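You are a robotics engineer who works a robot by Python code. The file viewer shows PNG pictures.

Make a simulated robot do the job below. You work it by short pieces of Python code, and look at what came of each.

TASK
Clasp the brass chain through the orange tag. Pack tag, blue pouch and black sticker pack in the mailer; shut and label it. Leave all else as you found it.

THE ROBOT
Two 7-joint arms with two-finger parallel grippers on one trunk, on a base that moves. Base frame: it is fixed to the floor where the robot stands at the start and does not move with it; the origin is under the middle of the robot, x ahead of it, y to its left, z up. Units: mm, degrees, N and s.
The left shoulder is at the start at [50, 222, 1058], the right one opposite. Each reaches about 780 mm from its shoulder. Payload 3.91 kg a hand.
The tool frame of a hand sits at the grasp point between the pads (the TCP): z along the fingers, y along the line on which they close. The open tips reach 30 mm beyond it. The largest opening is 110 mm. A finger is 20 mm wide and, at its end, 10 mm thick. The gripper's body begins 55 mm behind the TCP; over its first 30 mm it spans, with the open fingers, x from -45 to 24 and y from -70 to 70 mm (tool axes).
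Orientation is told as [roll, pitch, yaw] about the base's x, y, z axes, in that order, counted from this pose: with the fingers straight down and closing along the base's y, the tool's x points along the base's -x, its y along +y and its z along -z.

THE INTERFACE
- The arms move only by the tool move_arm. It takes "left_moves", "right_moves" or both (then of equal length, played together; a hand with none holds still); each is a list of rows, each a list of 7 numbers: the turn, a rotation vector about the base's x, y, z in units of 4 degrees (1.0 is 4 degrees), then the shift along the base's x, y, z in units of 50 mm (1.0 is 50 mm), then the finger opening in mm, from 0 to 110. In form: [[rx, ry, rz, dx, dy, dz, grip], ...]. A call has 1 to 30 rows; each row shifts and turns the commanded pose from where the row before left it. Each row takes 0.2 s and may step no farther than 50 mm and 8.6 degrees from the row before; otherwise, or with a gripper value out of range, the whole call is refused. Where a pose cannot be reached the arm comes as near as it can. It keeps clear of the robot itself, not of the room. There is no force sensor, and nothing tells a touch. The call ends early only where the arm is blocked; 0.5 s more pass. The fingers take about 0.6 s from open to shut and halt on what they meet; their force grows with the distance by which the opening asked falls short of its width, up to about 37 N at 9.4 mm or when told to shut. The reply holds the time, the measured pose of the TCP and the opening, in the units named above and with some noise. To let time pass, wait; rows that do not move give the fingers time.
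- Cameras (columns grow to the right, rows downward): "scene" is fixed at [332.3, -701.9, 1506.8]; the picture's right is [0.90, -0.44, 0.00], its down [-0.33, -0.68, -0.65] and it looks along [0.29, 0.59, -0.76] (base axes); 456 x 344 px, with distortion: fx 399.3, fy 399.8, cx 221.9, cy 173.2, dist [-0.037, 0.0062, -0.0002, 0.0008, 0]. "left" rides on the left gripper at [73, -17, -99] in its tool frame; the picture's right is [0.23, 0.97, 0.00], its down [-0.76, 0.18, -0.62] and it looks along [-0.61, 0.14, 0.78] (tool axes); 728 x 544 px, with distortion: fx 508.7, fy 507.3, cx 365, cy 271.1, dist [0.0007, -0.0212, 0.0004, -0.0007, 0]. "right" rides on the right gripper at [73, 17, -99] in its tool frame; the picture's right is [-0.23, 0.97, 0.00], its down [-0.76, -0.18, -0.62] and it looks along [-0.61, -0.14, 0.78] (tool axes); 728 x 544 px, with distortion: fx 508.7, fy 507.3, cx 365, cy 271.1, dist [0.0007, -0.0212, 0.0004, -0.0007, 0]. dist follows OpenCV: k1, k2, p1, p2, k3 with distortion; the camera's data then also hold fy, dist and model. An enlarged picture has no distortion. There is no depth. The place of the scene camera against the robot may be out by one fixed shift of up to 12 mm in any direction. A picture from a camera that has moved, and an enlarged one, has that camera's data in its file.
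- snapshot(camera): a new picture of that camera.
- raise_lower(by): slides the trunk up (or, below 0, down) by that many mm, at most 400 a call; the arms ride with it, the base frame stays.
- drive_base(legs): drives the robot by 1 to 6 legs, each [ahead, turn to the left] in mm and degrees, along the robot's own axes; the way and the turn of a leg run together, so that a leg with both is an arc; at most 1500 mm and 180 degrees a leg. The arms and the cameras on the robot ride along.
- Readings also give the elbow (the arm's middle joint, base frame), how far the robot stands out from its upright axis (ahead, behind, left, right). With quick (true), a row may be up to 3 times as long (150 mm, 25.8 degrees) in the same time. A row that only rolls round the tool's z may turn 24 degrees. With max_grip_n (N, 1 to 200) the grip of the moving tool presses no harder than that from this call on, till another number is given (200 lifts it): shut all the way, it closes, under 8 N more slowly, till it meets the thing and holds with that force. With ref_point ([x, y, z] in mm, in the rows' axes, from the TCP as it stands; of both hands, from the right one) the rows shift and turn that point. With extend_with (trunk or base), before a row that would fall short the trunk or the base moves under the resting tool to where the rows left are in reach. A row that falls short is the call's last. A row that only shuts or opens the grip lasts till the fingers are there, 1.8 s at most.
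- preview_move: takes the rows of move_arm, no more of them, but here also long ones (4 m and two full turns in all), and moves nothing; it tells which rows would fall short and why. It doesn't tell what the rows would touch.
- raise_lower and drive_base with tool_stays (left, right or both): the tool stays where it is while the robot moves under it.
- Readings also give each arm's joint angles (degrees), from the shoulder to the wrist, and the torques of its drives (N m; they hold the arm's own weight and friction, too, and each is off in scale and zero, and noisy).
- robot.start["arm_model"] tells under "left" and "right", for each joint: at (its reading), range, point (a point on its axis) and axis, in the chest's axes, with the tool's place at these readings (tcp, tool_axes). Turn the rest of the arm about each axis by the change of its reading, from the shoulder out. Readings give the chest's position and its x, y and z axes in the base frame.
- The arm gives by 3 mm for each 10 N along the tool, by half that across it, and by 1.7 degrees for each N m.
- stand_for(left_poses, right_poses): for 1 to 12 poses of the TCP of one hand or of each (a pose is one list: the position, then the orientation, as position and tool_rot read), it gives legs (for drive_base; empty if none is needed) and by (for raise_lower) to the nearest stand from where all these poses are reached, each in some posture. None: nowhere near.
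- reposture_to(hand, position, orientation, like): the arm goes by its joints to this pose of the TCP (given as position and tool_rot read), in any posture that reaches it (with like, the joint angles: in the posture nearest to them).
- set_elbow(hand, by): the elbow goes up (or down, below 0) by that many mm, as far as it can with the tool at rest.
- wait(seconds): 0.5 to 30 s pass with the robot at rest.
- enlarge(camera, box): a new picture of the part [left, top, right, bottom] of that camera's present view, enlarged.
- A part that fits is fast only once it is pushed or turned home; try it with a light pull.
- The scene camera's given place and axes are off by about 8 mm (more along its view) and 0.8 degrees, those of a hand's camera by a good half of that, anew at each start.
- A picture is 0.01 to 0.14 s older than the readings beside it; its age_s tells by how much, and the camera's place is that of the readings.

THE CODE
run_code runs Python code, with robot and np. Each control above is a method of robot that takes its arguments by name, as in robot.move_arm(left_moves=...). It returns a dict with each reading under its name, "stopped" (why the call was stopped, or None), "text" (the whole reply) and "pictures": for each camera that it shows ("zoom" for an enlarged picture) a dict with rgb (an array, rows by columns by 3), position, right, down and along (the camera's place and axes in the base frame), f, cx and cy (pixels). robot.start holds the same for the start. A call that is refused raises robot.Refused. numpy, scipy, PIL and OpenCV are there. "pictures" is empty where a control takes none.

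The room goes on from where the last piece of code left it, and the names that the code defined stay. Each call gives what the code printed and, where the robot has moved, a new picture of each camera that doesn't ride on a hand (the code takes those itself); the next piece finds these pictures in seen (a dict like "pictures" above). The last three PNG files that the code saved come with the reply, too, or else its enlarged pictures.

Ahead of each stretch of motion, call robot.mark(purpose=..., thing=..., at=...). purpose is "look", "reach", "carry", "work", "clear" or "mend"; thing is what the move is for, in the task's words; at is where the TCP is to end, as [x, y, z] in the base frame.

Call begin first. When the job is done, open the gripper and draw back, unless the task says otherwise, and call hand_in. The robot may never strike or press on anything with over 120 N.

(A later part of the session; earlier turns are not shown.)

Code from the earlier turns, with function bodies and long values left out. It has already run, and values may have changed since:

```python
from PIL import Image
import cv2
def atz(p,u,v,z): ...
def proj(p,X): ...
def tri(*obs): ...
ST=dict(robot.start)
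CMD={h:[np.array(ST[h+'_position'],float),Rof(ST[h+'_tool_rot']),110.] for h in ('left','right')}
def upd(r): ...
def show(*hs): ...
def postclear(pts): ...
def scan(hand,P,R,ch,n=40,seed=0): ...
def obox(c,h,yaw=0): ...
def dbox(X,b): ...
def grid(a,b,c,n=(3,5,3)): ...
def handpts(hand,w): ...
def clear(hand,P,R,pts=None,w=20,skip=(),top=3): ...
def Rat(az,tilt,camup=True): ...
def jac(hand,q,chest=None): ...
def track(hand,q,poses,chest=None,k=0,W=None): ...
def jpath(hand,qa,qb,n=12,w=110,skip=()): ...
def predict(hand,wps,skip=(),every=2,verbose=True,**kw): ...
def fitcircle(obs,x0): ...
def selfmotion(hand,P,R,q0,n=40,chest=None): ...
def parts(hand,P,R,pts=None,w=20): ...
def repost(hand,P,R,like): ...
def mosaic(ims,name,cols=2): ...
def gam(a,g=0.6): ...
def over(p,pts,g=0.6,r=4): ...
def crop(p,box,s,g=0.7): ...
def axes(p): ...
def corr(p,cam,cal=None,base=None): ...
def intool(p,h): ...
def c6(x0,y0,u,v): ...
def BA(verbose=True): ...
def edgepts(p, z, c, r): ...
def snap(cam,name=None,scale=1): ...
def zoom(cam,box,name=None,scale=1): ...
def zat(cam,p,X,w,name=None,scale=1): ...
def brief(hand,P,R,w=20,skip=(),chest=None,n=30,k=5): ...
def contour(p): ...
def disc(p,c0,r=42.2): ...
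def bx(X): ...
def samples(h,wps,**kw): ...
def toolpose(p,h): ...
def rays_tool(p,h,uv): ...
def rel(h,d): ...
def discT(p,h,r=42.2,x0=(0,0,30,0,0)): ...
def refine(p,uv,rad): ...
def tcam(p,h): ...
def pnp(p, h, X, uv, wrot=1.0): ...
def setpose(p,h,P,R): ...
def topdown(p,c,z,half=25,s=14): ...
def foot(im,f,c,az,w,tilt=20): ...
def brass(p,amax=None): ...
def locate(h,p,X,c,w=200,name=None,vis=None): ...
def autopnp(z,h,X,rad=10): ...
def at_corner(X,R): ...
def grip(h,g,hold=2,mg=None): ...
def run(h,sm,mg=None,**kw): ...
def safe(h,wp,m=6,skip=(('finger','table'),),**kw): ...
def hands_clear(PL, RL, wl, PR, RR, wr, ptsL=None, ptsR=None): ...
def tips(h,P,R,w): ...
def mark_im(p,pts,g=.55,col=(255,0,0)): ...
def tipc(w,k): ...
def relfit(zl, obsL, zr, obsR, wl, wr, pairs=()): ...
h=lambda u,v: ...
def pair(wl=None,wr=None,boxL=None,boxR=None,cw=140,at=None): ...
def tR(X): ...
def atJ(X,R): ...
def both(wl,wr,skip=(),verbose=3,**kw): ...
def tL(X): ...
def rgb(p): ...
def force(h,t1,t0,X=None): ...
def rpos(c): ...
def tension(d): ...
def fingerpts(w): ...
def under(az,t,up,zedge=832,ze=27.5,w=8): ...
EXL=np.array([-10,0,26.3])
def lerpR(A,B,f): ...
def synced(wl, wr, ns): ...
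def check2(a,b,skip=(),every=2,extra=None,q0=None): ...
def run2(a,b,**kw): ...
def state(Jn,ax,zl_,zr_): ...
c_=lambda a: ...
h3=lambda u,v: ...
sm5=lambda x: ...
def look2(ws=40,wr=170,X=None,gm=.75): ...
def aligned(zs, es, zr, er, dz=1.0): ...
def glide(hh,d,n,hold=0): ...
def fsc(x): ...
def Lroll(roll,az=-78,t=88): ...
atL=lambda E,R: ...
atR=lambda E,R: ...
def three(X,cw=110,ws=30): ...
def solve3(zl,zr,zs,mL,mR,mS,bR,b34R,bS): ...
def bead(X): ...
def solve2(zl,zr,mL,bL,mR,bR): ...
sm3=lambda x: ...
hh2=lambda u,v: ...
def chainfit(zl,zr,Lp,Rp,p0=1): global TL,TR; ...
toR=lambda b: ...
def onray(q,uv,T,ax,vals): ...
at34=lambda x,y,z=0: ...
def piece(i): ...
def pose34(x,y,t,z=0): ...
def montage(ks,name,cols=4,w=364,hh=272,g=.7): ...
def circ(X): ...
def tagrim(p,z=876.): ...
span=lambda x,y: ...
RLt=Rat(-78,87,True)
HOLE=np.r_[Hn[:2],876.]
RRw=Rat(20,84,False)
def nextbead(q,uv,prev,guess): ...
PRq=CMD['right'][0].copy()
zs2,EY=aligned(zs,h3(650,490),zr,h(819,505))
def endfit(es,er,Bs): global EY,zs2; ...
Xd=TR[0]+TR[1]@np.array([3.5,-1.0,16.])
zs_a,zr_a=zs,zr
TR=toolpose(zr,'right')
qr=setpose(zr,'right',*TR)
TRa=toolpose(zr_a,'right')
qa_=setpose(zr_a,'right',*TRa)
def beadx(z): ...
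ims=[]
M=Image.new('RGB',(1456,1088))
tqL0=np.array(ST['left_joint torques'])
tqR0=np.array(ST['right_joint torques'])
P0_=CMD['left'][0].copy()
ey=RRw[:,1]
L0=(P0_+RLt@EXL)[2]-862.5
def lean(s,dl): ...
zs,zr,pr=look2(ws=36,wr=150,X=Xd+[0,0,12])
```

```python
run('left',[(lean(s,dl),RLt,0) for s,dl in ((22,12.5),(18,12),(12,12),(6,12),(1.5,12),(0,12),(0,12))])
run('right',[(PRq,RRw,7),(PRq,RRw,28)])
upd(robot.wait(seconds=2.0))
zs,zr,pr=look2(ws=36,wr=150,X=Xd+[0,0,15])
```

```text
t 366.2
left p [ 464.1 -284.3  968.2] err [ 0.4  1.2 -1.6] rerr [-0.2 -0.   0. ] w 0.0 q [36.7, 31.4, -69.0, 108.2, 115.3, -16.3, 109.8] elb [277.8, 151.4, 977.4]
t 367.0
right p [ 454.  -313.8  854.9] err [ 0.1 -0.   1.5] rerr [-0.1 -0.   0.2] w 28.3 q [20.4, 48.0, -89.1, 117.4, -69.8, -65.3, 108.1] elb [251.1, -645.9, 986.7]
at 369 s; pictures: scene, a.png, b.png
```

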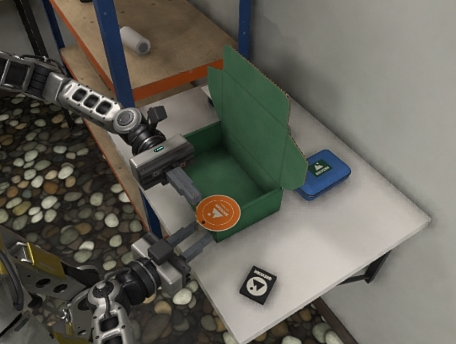

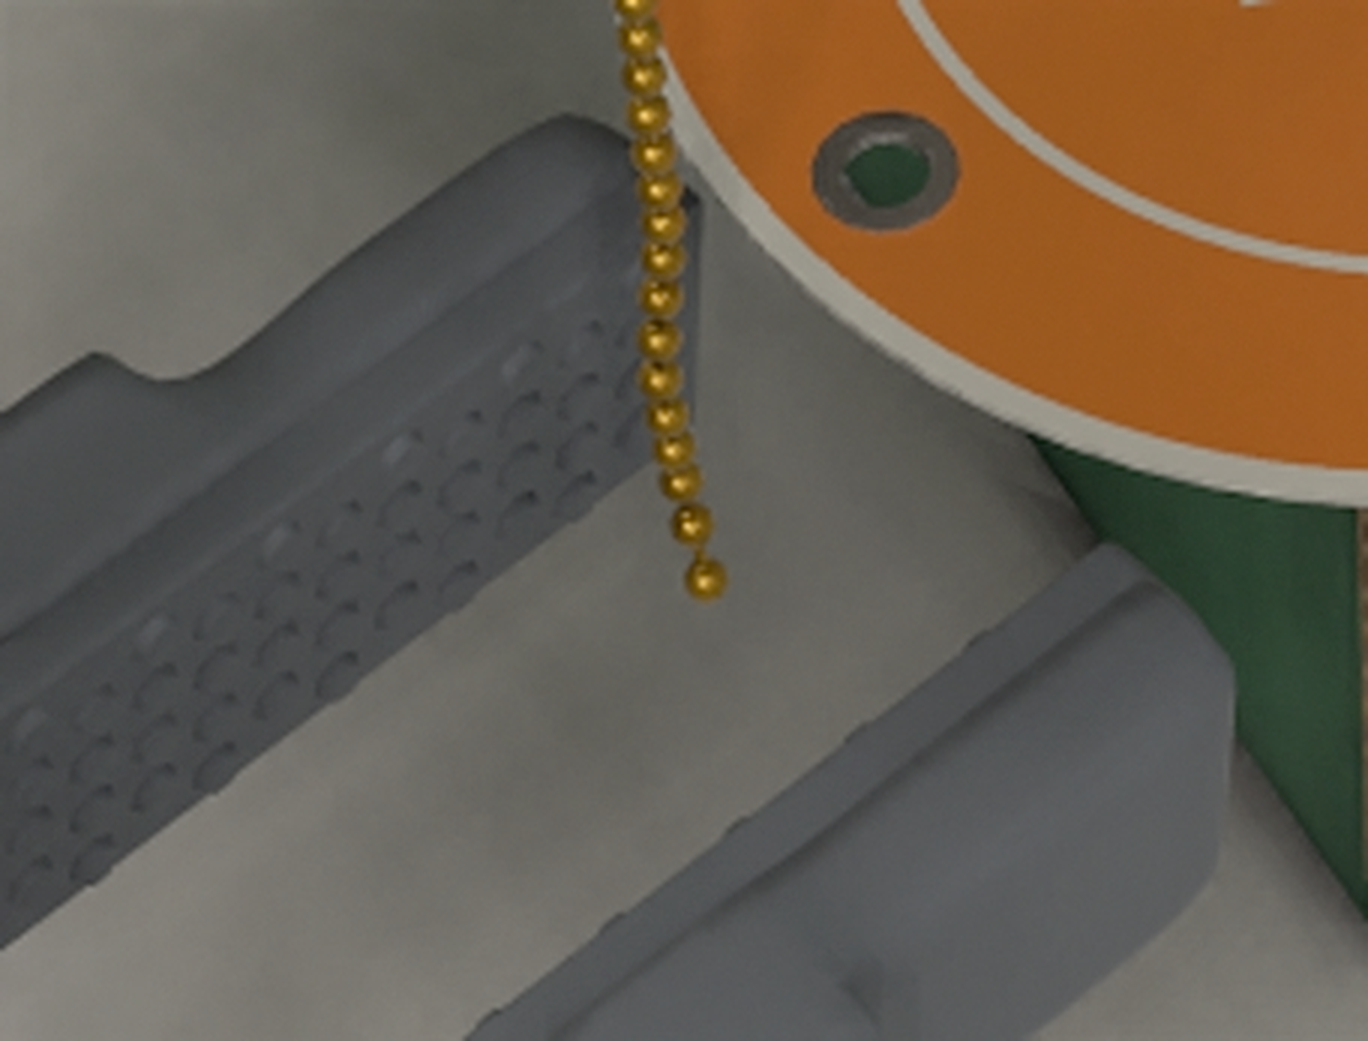

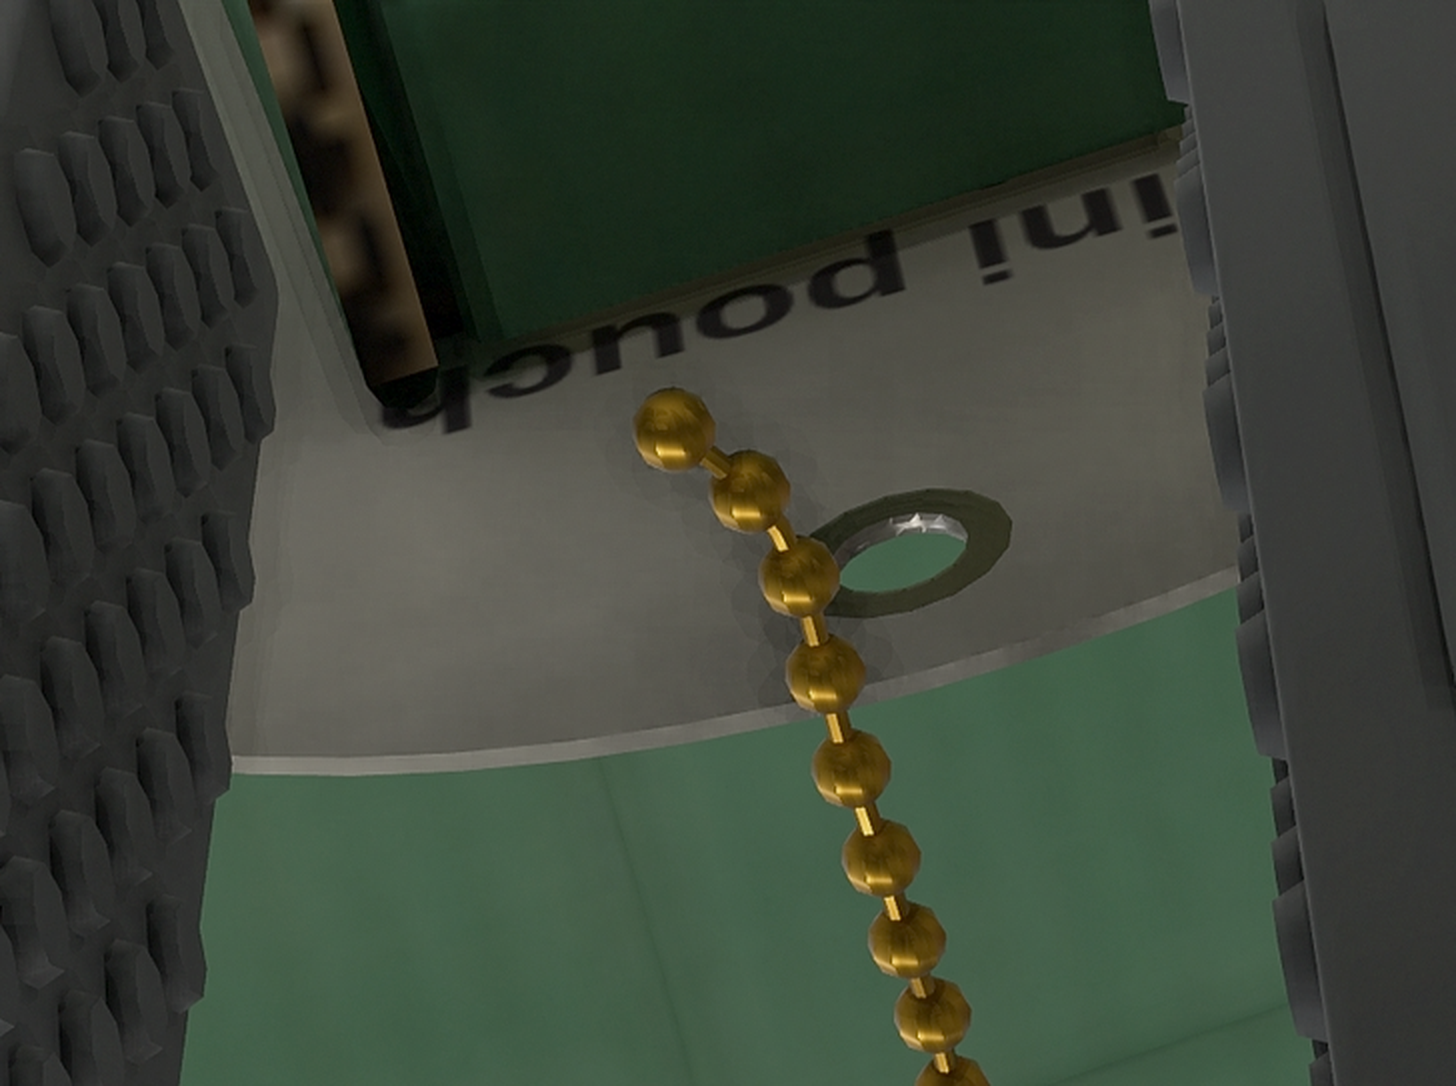

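```python
X=endfit((886,171),(906,553),[((705,579),(675,430)),((692,523),(750,491)),((681,482),(799,577)),((674,448),(825,675))])
D=-X[0]+[0,0.3,2.6];print(D)
P0_=CMD['left'][0].copy();n=17;sm=[]
for i in range(1,n+1):
    f=sm5((i-4)/(n-4));sm.append((P0_+np.r_[D[:2]*f,(D[2]+1.2)*sm3(i/7)-1.2*sm3((i-11)/6)],RLt,0))
robot.mark(purpose='mend',thing='brass chain through the eyelet of the orange tag',at=[float(x) for x in P0_+D])
run('left',sm)
upd(robot.wait(seconds=3.0))
zs,zr,pr=look2(ws=24,wr=110,X=HOLE+[0,0,3])
```

```text
[[-14.42  -8.86 -15.75]
 [-14.27  -7.21 -12.99]
 [-14.48  -6.56  -9.94]
 [-14.69  -6.59  -6.69]] [np.float64(0.18), np.float64(0.19), np.float64(0.15), np.float64(0.18)] [3.21 3.13 3.26]
tip [-14.6 -10.4 -18.4] hook 31.0 az -95.0
[14.4  9.2 18.3]
t 372.7
left p [ 478.1 -274.4  987.9] err [-0.   1.9 -0.3] rerr [-0.1  0.   0.1] w 0.0 q [39.8, 32.6, -67.9, 108.3, 116.3, -17.8, 112.5] elb [289.0, 155.5, 990.7]
at 376 s; pictures: scene, a.png, b.png
```

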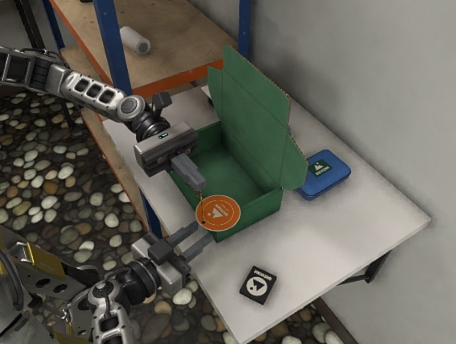

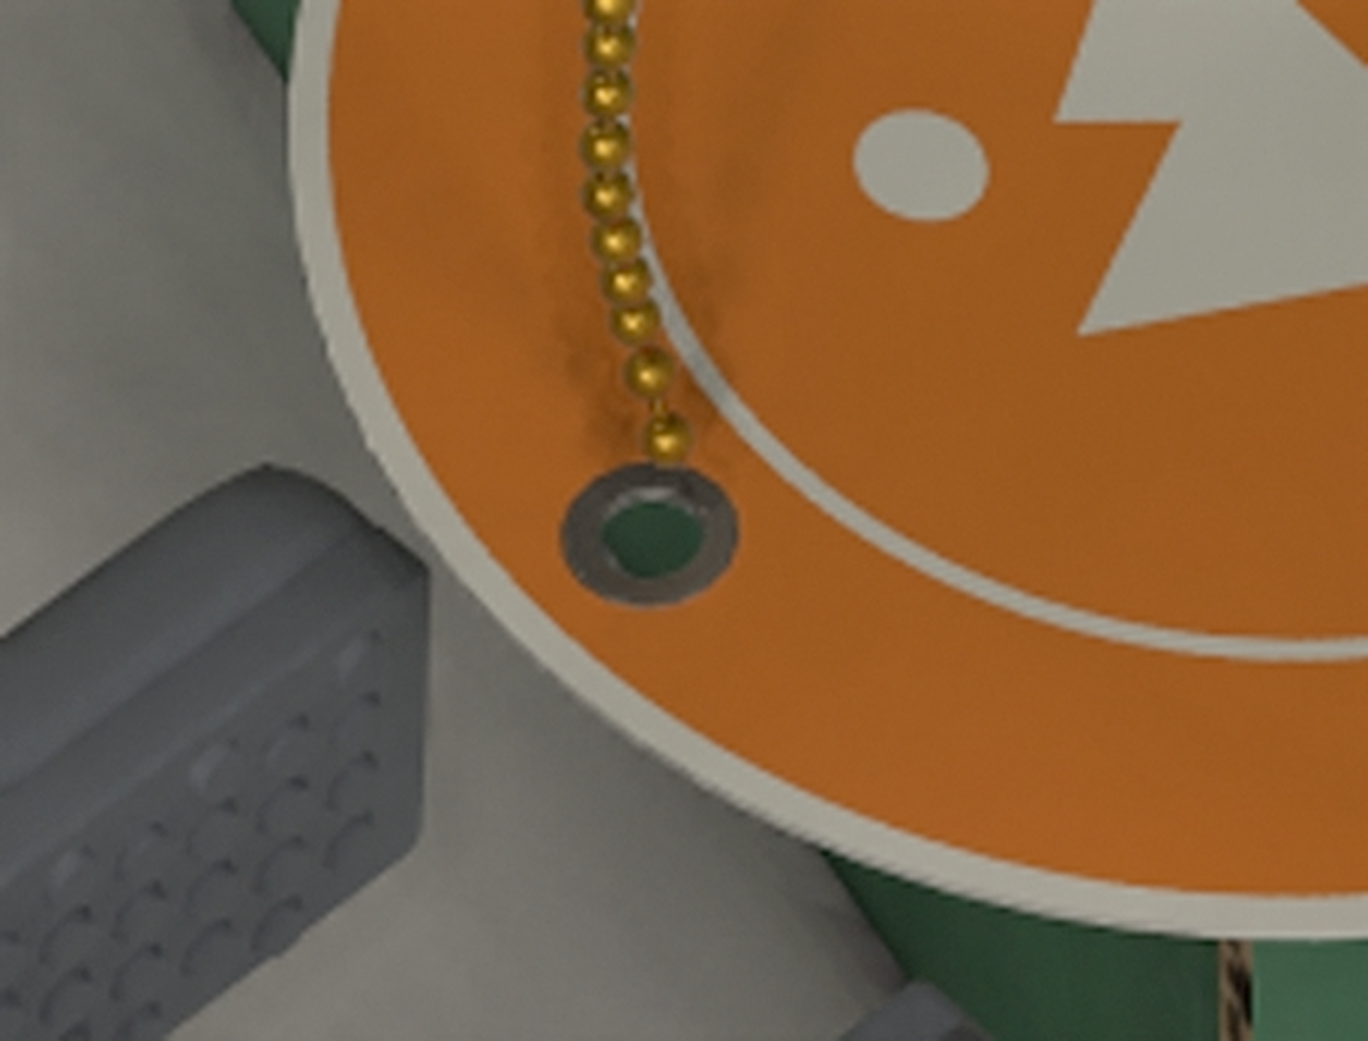

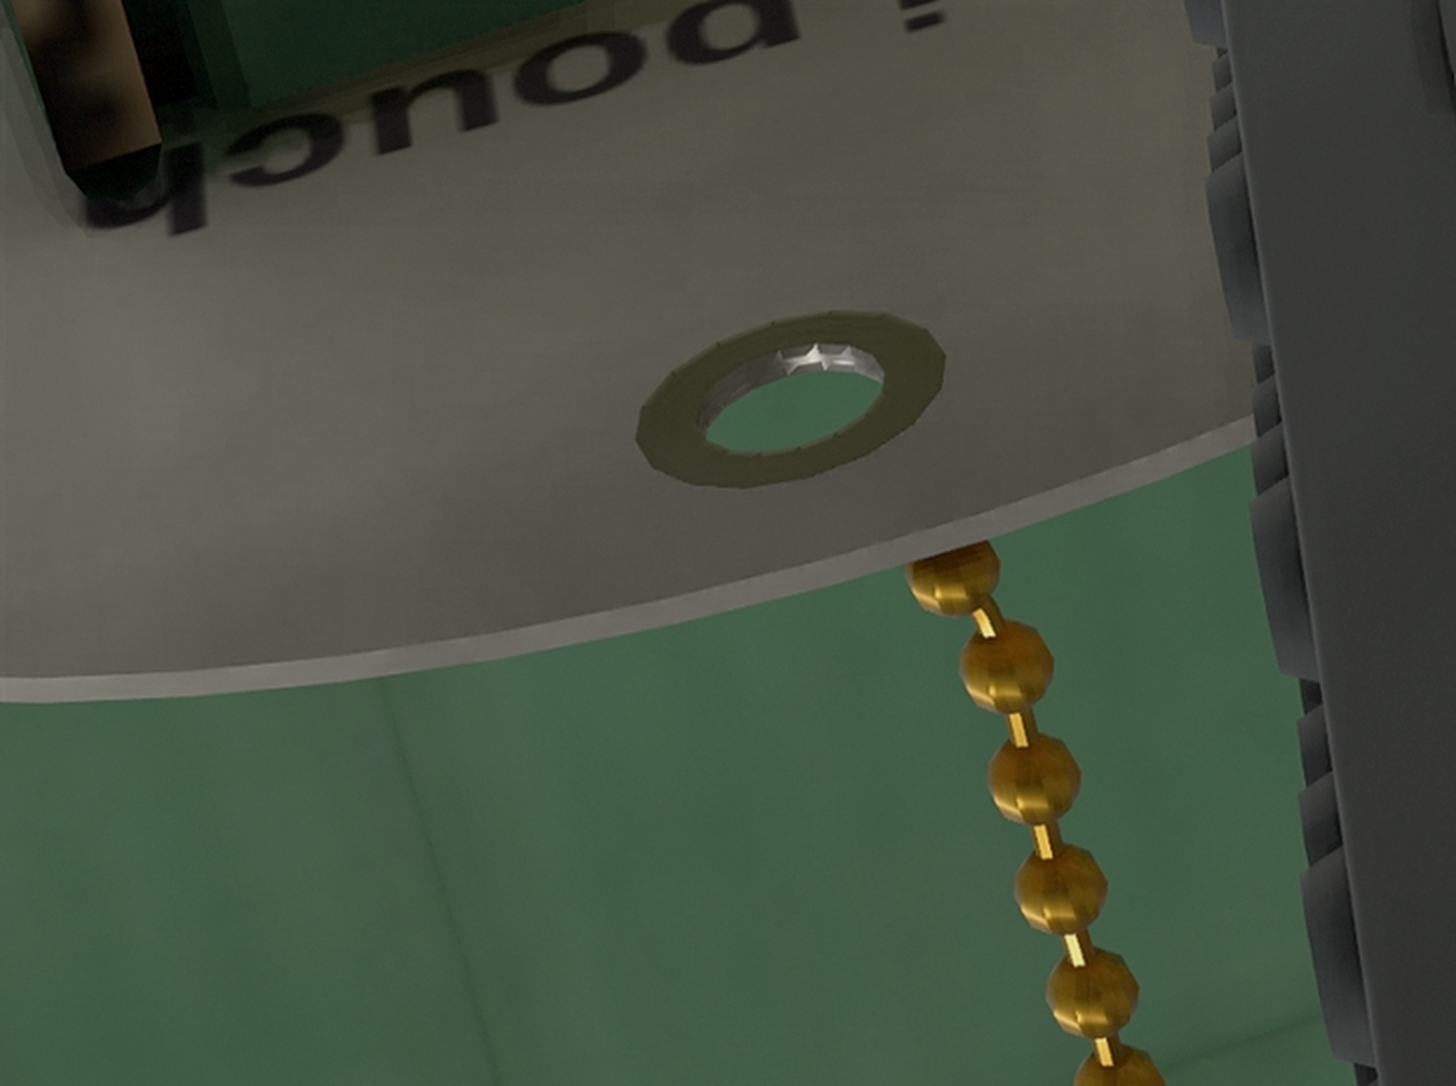

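```python
X=endfit((650,534),(791,399),[((649,373),(952,568)),((635,321),(1006,667)),((626,281),(1034,778)),((616,241),(1061,888))])
b,s_=nextbead(zs2,h3(666,438),X[0]+EY,np.array([-.15,-1.65,-2.7]));print('35',b-EY);B35r=b-EY;Xr=X.copy();zs_r,zr_r=zs,zr
def tmatch(a,b,box):
    x0,y0,x1,y1=box;T=a['rgb'][y0:y1,x0:x1].astype(np.float32);r=cv2.matchTemplate(b['rgb'].astype(np.float32),T,cv2.TM_CCOEFF_NORMED);j,i=np.unravel_index(r.argmax(),r.shape)
    sub=lambda m,c,p:.5*(m-p)/(m-2*c+p)
    return np.array([i+sub(*r[j,i-1:i+2])-x0,j+sub(*r[j-1:j+2,i])-y0]),r.max()
def shift_now(save=False):
    global zs,zr,pr
    zs,zr,pr=look2(ws=24,wr=110,X=HOLE+[0,0,3])
    ds,c1=tmatch(zs_r,zs,(192,68,226,134));dr,c2=tmatch(zr_r,zr,(476,310,560,470))
    es,_=tmatch(zs_r,zs,(270,25,345,85));er,_=tmatch(zr_r,zr,(300,140,480,250))
    z0,E0=aligned(zs,np.array(h3(650,534))+es,zr,np.array(h(791,399))+er)
    Xn=tri((z0,*(np.array(h3(626,281))+ds)),(zr,*(np.array(h(1034,778))+dr)))
    print('t',ST['t'],'shift',np.round(Xn[0]-E0-Xr[2],2),'res',Xn[1][0].round(2),round(c1,2),round(c2,2));return Xn[0]-E0-Xr[2]
for w_ in (.65,.65,.65):
    upd(robot.wait(seconds=w_));shift_now()
```

```text
[[ 1.76  3.37  6.19]
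 [ 1.52  4.03  9.29]
 [ 1.21  3.98 12.45]
 [ 0.86  3.91 15.61]] [np.float64(0.09), np.float64(0.07), np.float64(0.06), np.float64(0.07)] [3.17 3.18 3.18]
tip [2.  2.7 3.2] hook 13.0 az -70.0
35 [1.7 2.  3.4]
t 376.5 shift [ 0.  -0.1  0. ] res 0.07 0.98 0.98
t 377.2 shift [-0.1 -0.1 -0. ] res 0.06 0.93 0.97
t 377.9 shift [0.1 0.6 1. ] res 0.76 0.77 0.97
at 378 s; pictures: scene, a.png, b.png
```

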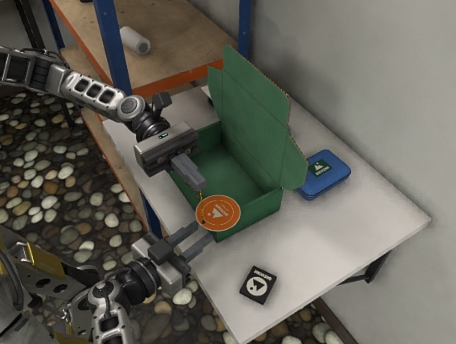

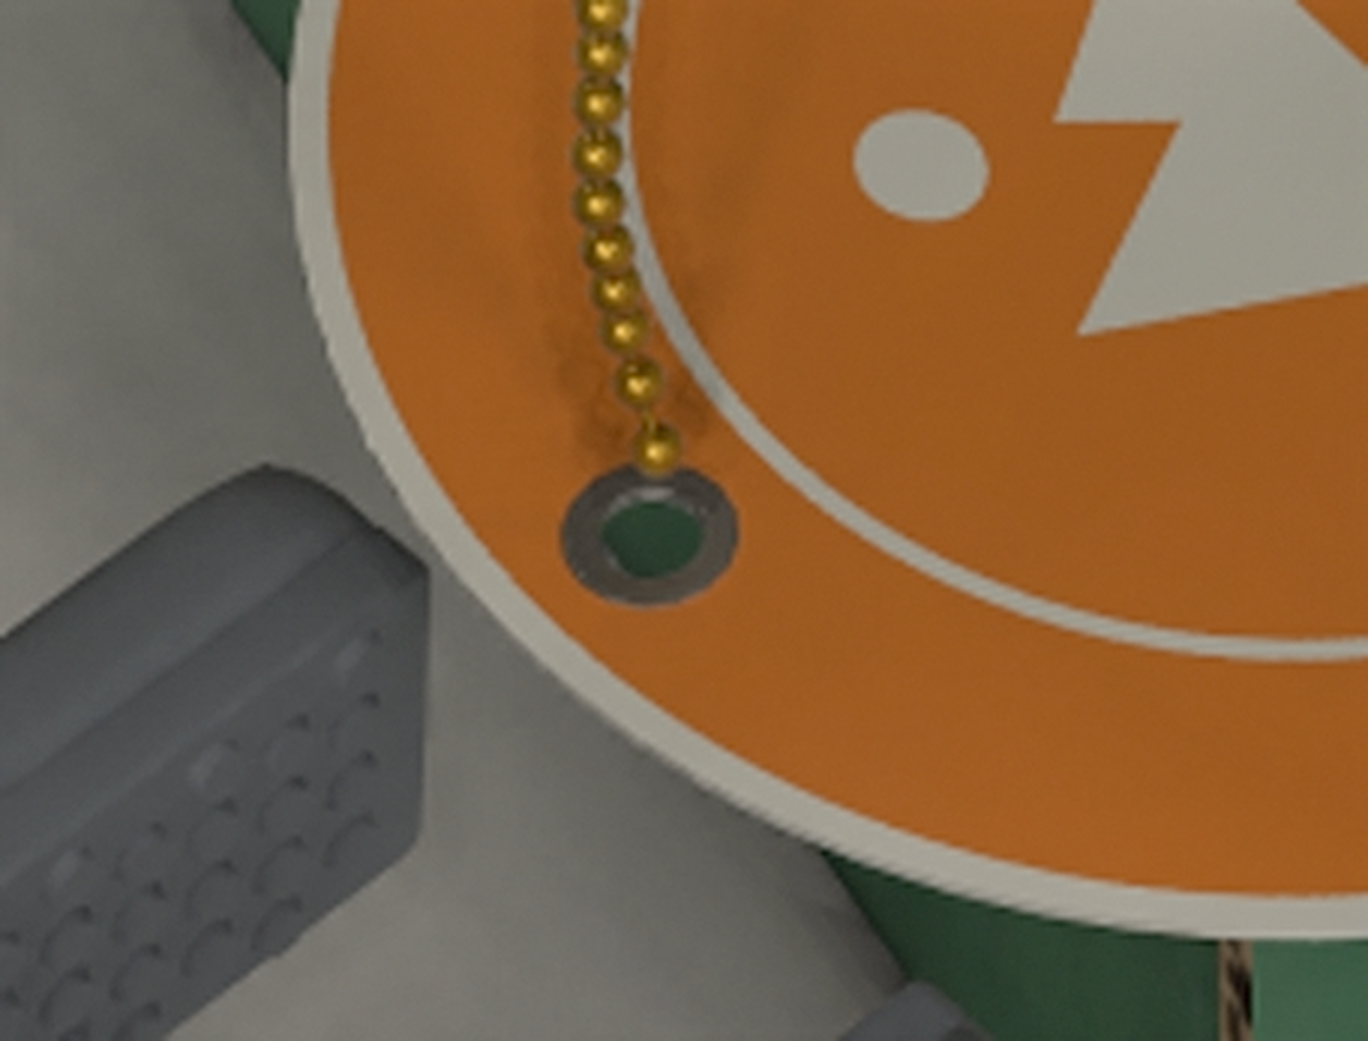

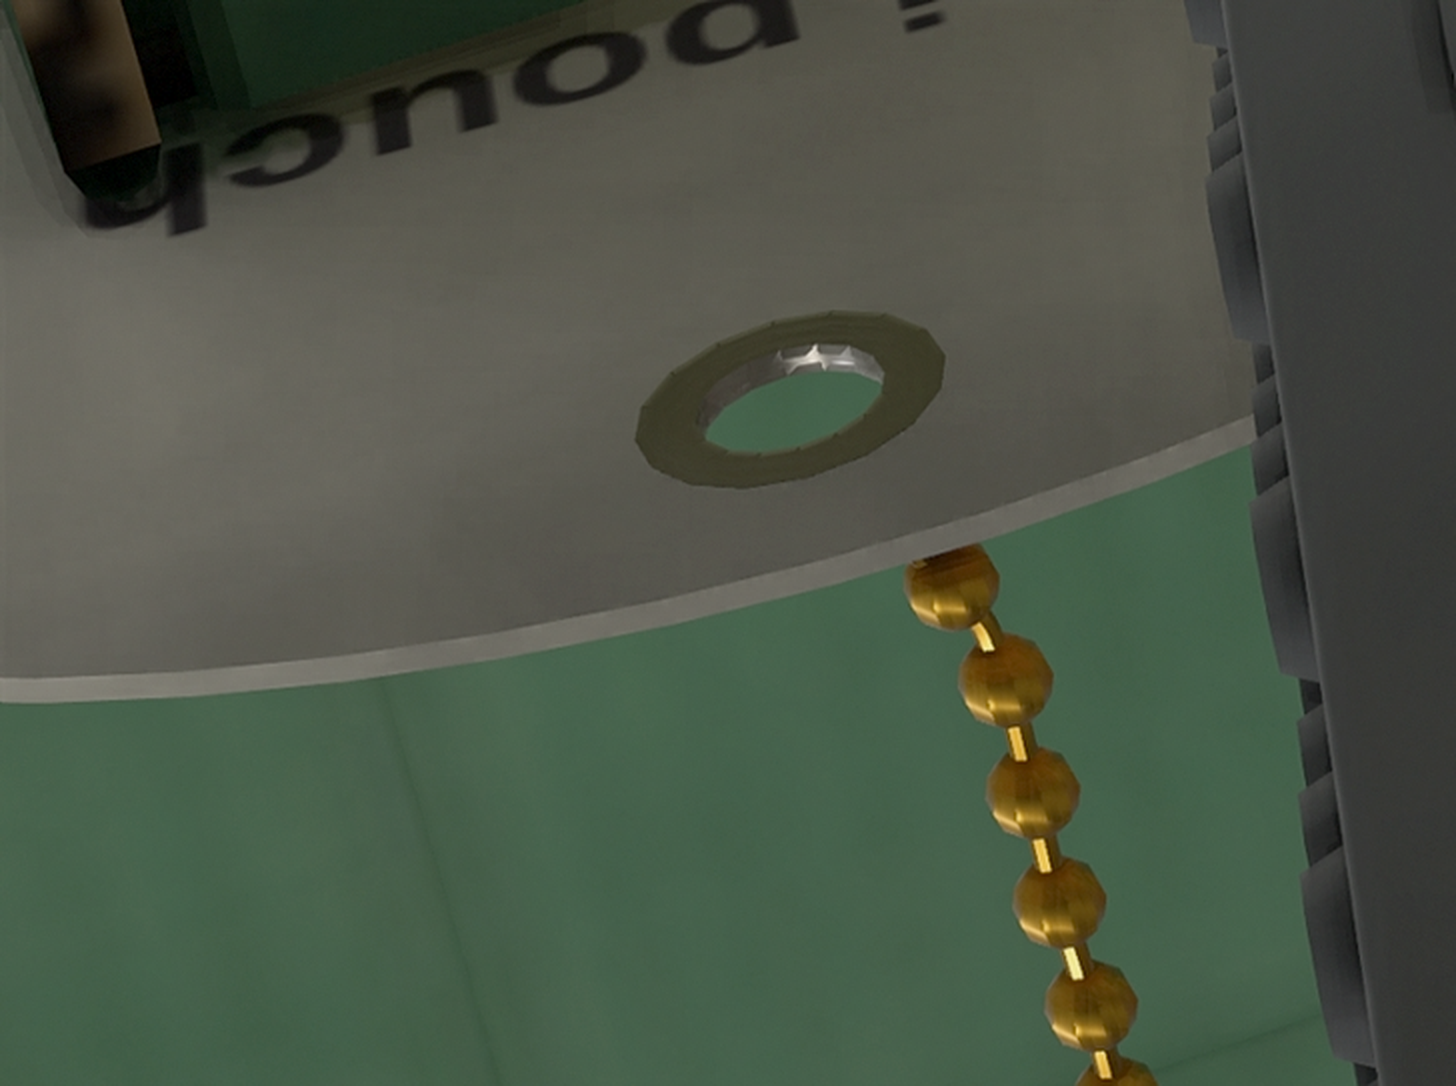

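```python
P0_=CMD['left'][0].copy();d=np.array([-1.4,-1.4,-1.3])
run('left',[(P0_+d*sm3((i+1)/6),RLt,0) for i in range(6)])
upd(robot.wait(seconds=2.0))
def shift_now():
    global zs,zr,pr
    zs,zr,pr=look2(ws=24,wr=110,X=HOLE+[0,0,3])
    def blue(z): 
        a=z['rgb'].astype(np.float32);return dict(rgb=np.dstack([a[...,1]/(a[...,0]+8)*255]*3))
    ds,c1=tmatch(blue(zs_r),blue(zs),(200,98,232,152));dr,c2=tmatch(zr_r,zr,(476,310,560,470))
    es,_=tmatch(zs_r,zs,(270,25,345,85));er,_=tmatch(zr_r,zr,(300,140,480,250))
    z0,E0=aligned(zs,np.array(h3(650,534))+es,zr,np.array(h(791,399))+er)
    Xn=tri((z0,*(np.array(h3(626,281))+ds)),(zr,*(np.array(h(1034,778))+dr)))
    print('t',ST['t'],'ball',np.round(B35r+Xn[0]-E0-Xr[2],2),'res',Xn[1][0].round(2),round(c1,2),round(c2,2),ds*3,dr*2);return B35r+Xn[0]-E0-Xr[2]
shift_now();upd(robot.wait(seconds=.75));shift_now()
```

```text
t 379.6
left p [ 476.2 -277.   986.9] err [-0.5  0.7  0. ] rerr [-0.1 -0.   0.1] w 0.0 q [39.6, 32.4, -68.1, 108.3, 116.1, -17.5, 112.4] elb [288.7, 154.7, 991.0]
t 381.7 ball [2.4 2.5 4.2] res 2.19 0.86 0.94 [-30.1 -59.1] [-68.2 -14.9]
t 382.5 ball [1.8 0.6 3.2] res 0.0 0.69 0.96 [17.5 27.8] [-52.9  14.8]
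at 382 s; pictures: scene, a.png, b.png
```

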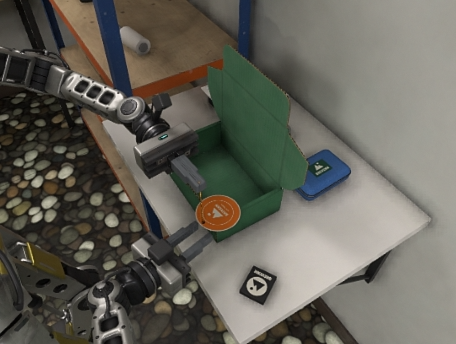

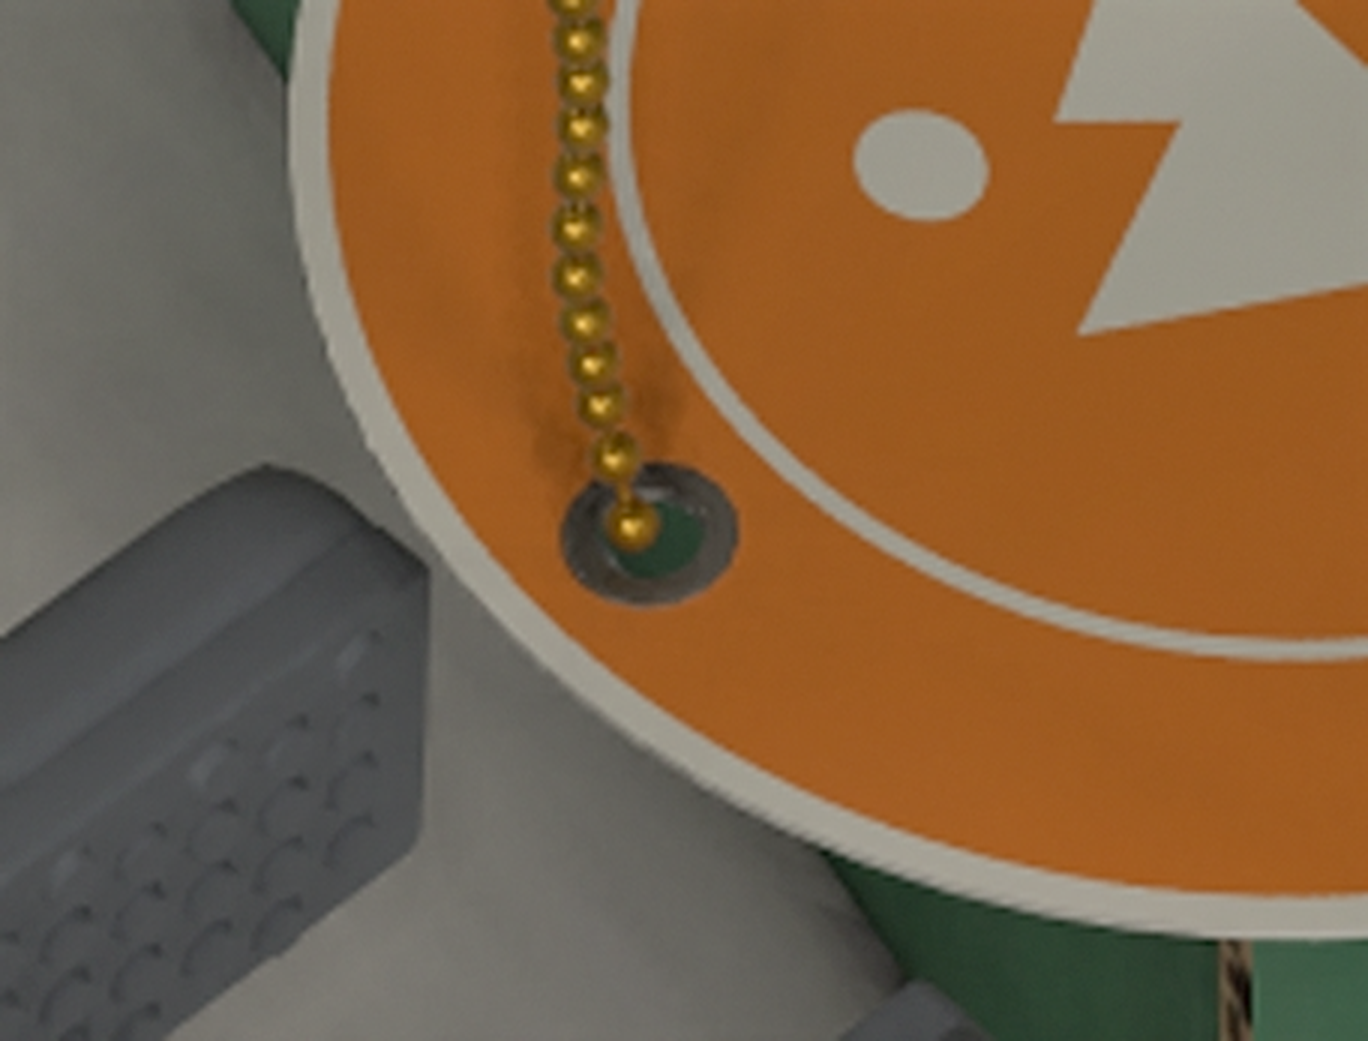

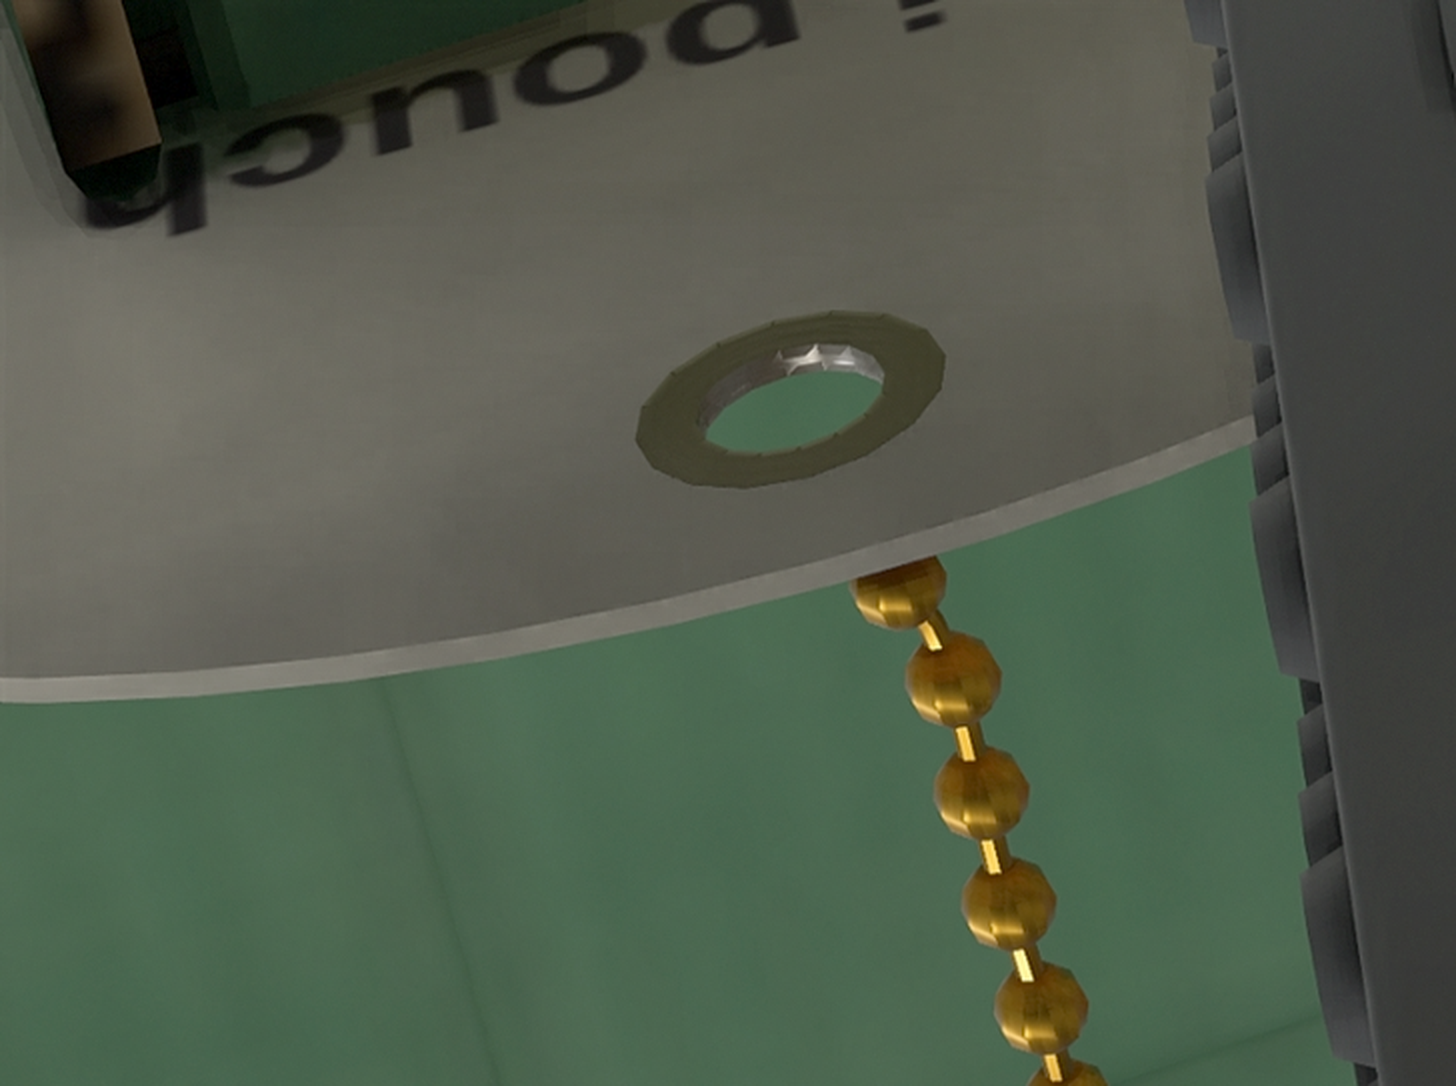

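```python
X=endfit((650,534),(791,399),[((616,457),(898,583)),((602,405),(953,680)),((593,364),(982,792)),((584,323),(1009,904))])
Zl_=X[2][2];off=B35r-Xr[2];print('ball',X[2]+off)
def sway(zlev):
    z=zat('right',pr,HOLE+[0,0,3],110)
    dr,c2=tmatch(zr_r,z,(476,310,560,470));er,_=tmatch(zr_r,z,(300,140,480,250))
    E=atz(z,*(np.array(h(791,399))+er),EY[2]-1)+[0,0,1];Xn=atz(z,*(np.array(h(1034,778))+dr),EY[2]+zlev)
    return Xn-E+off,c2
S_=[sway(Zl_)[0]]
for w_ in (.6,.6,.6,.6,.6):
    upd(robot.wait(seconds=w_));s_,c_=sway(Zl_);S_.append(s_);print(ST['t'],np.round(s_,2),round(c_,2))
print(np.round(S_[0],2),'mean',np.mean(S_,0).round(2))
```

```text
[[-0.77  1.29  4.4 ]
 [-0.98  1.99  7.42]
 [-1.26  1.96 10.59]
 [-1.55  1.9  13.79]] [np.float64(0.05), np.float64(0.05), np.float64(0.06), np.float64(0.08)] [3.11 3.18 3.22]
tip [-0.6  0.6  1.4] hook 14.0 az -73.0
ball [-0.7 -0.   1.5]
383.1 [-0.2 -0.1  1.5] 0.96
383.7 [0.1 0.  1.5] 0.97
384.3 [0.4 0.3 1.5] 0.96
384.9 [0.5 0.4 1.5] 0.95
385.5 [0.3 0.4 1.5] 0.95
[-0.7 -0.1  1.5] mean [0.1 0.1 1.5]
at 385 s; pictures: scene, 916_zoom.png, 918_zoom.png, 920_zoom.png
```

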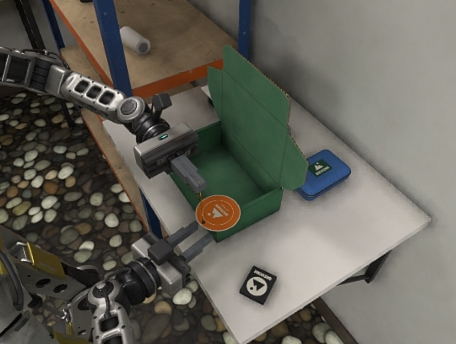

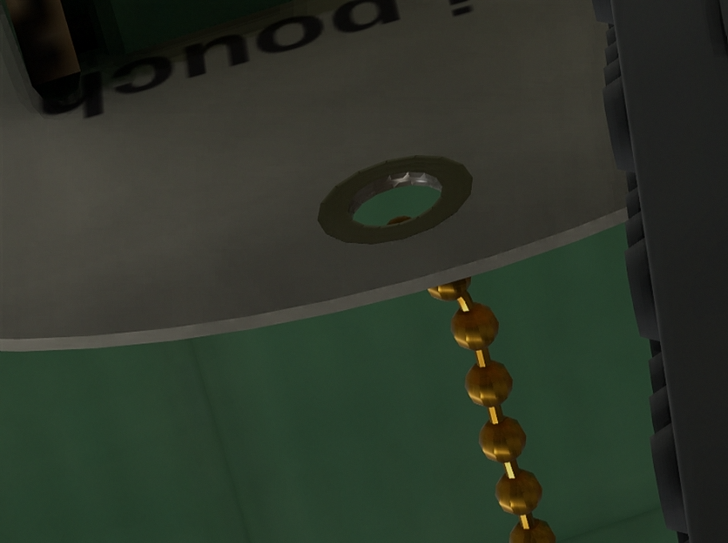

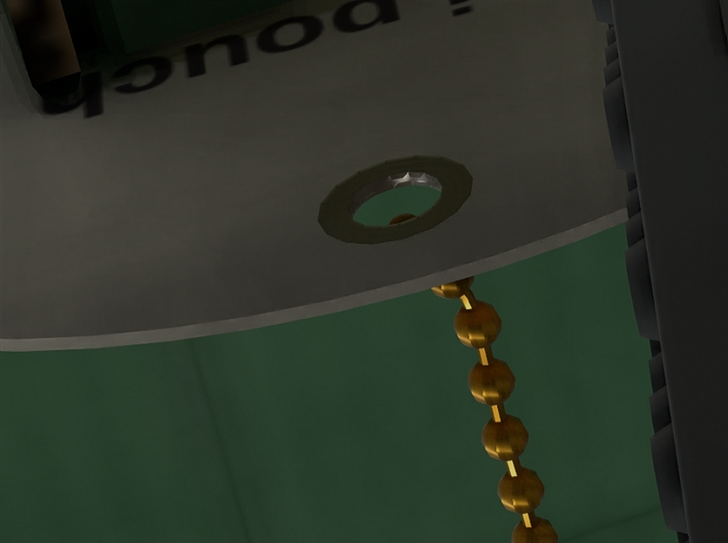

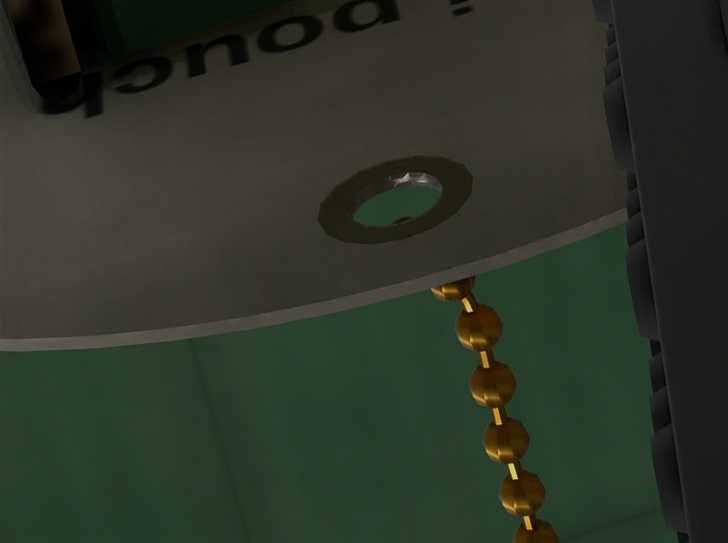

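```python
P0_=CMD['left'][0].copy()
ds=[(0,0,-.2),(0,0,-.7),(0,-.05,-1.3),(0,-.1,-1.9),(0,-.25,-2.5),(0,-.5,-3.1),(0,-.7,-3.5)]
run('left',[(P0_+np.array(x),RLt,0) for x in ds])
zs,zr,pr=look2(ws=24,wr=110,X=HOLE+[0,0,1])
```

```text
t 387.1
left p [ 477.3 -277.8  983.8] err [0.6 0.6 0.4] rerr [-0.1 -0.   0. ] w 0.0 q [39.1, 31.9, -67.9, 107.8, 116.1, -17.8, 111.8] elb [286.4, 154.2, 989.8]
at 387 s; pictures: scene, a.png, b.png
```

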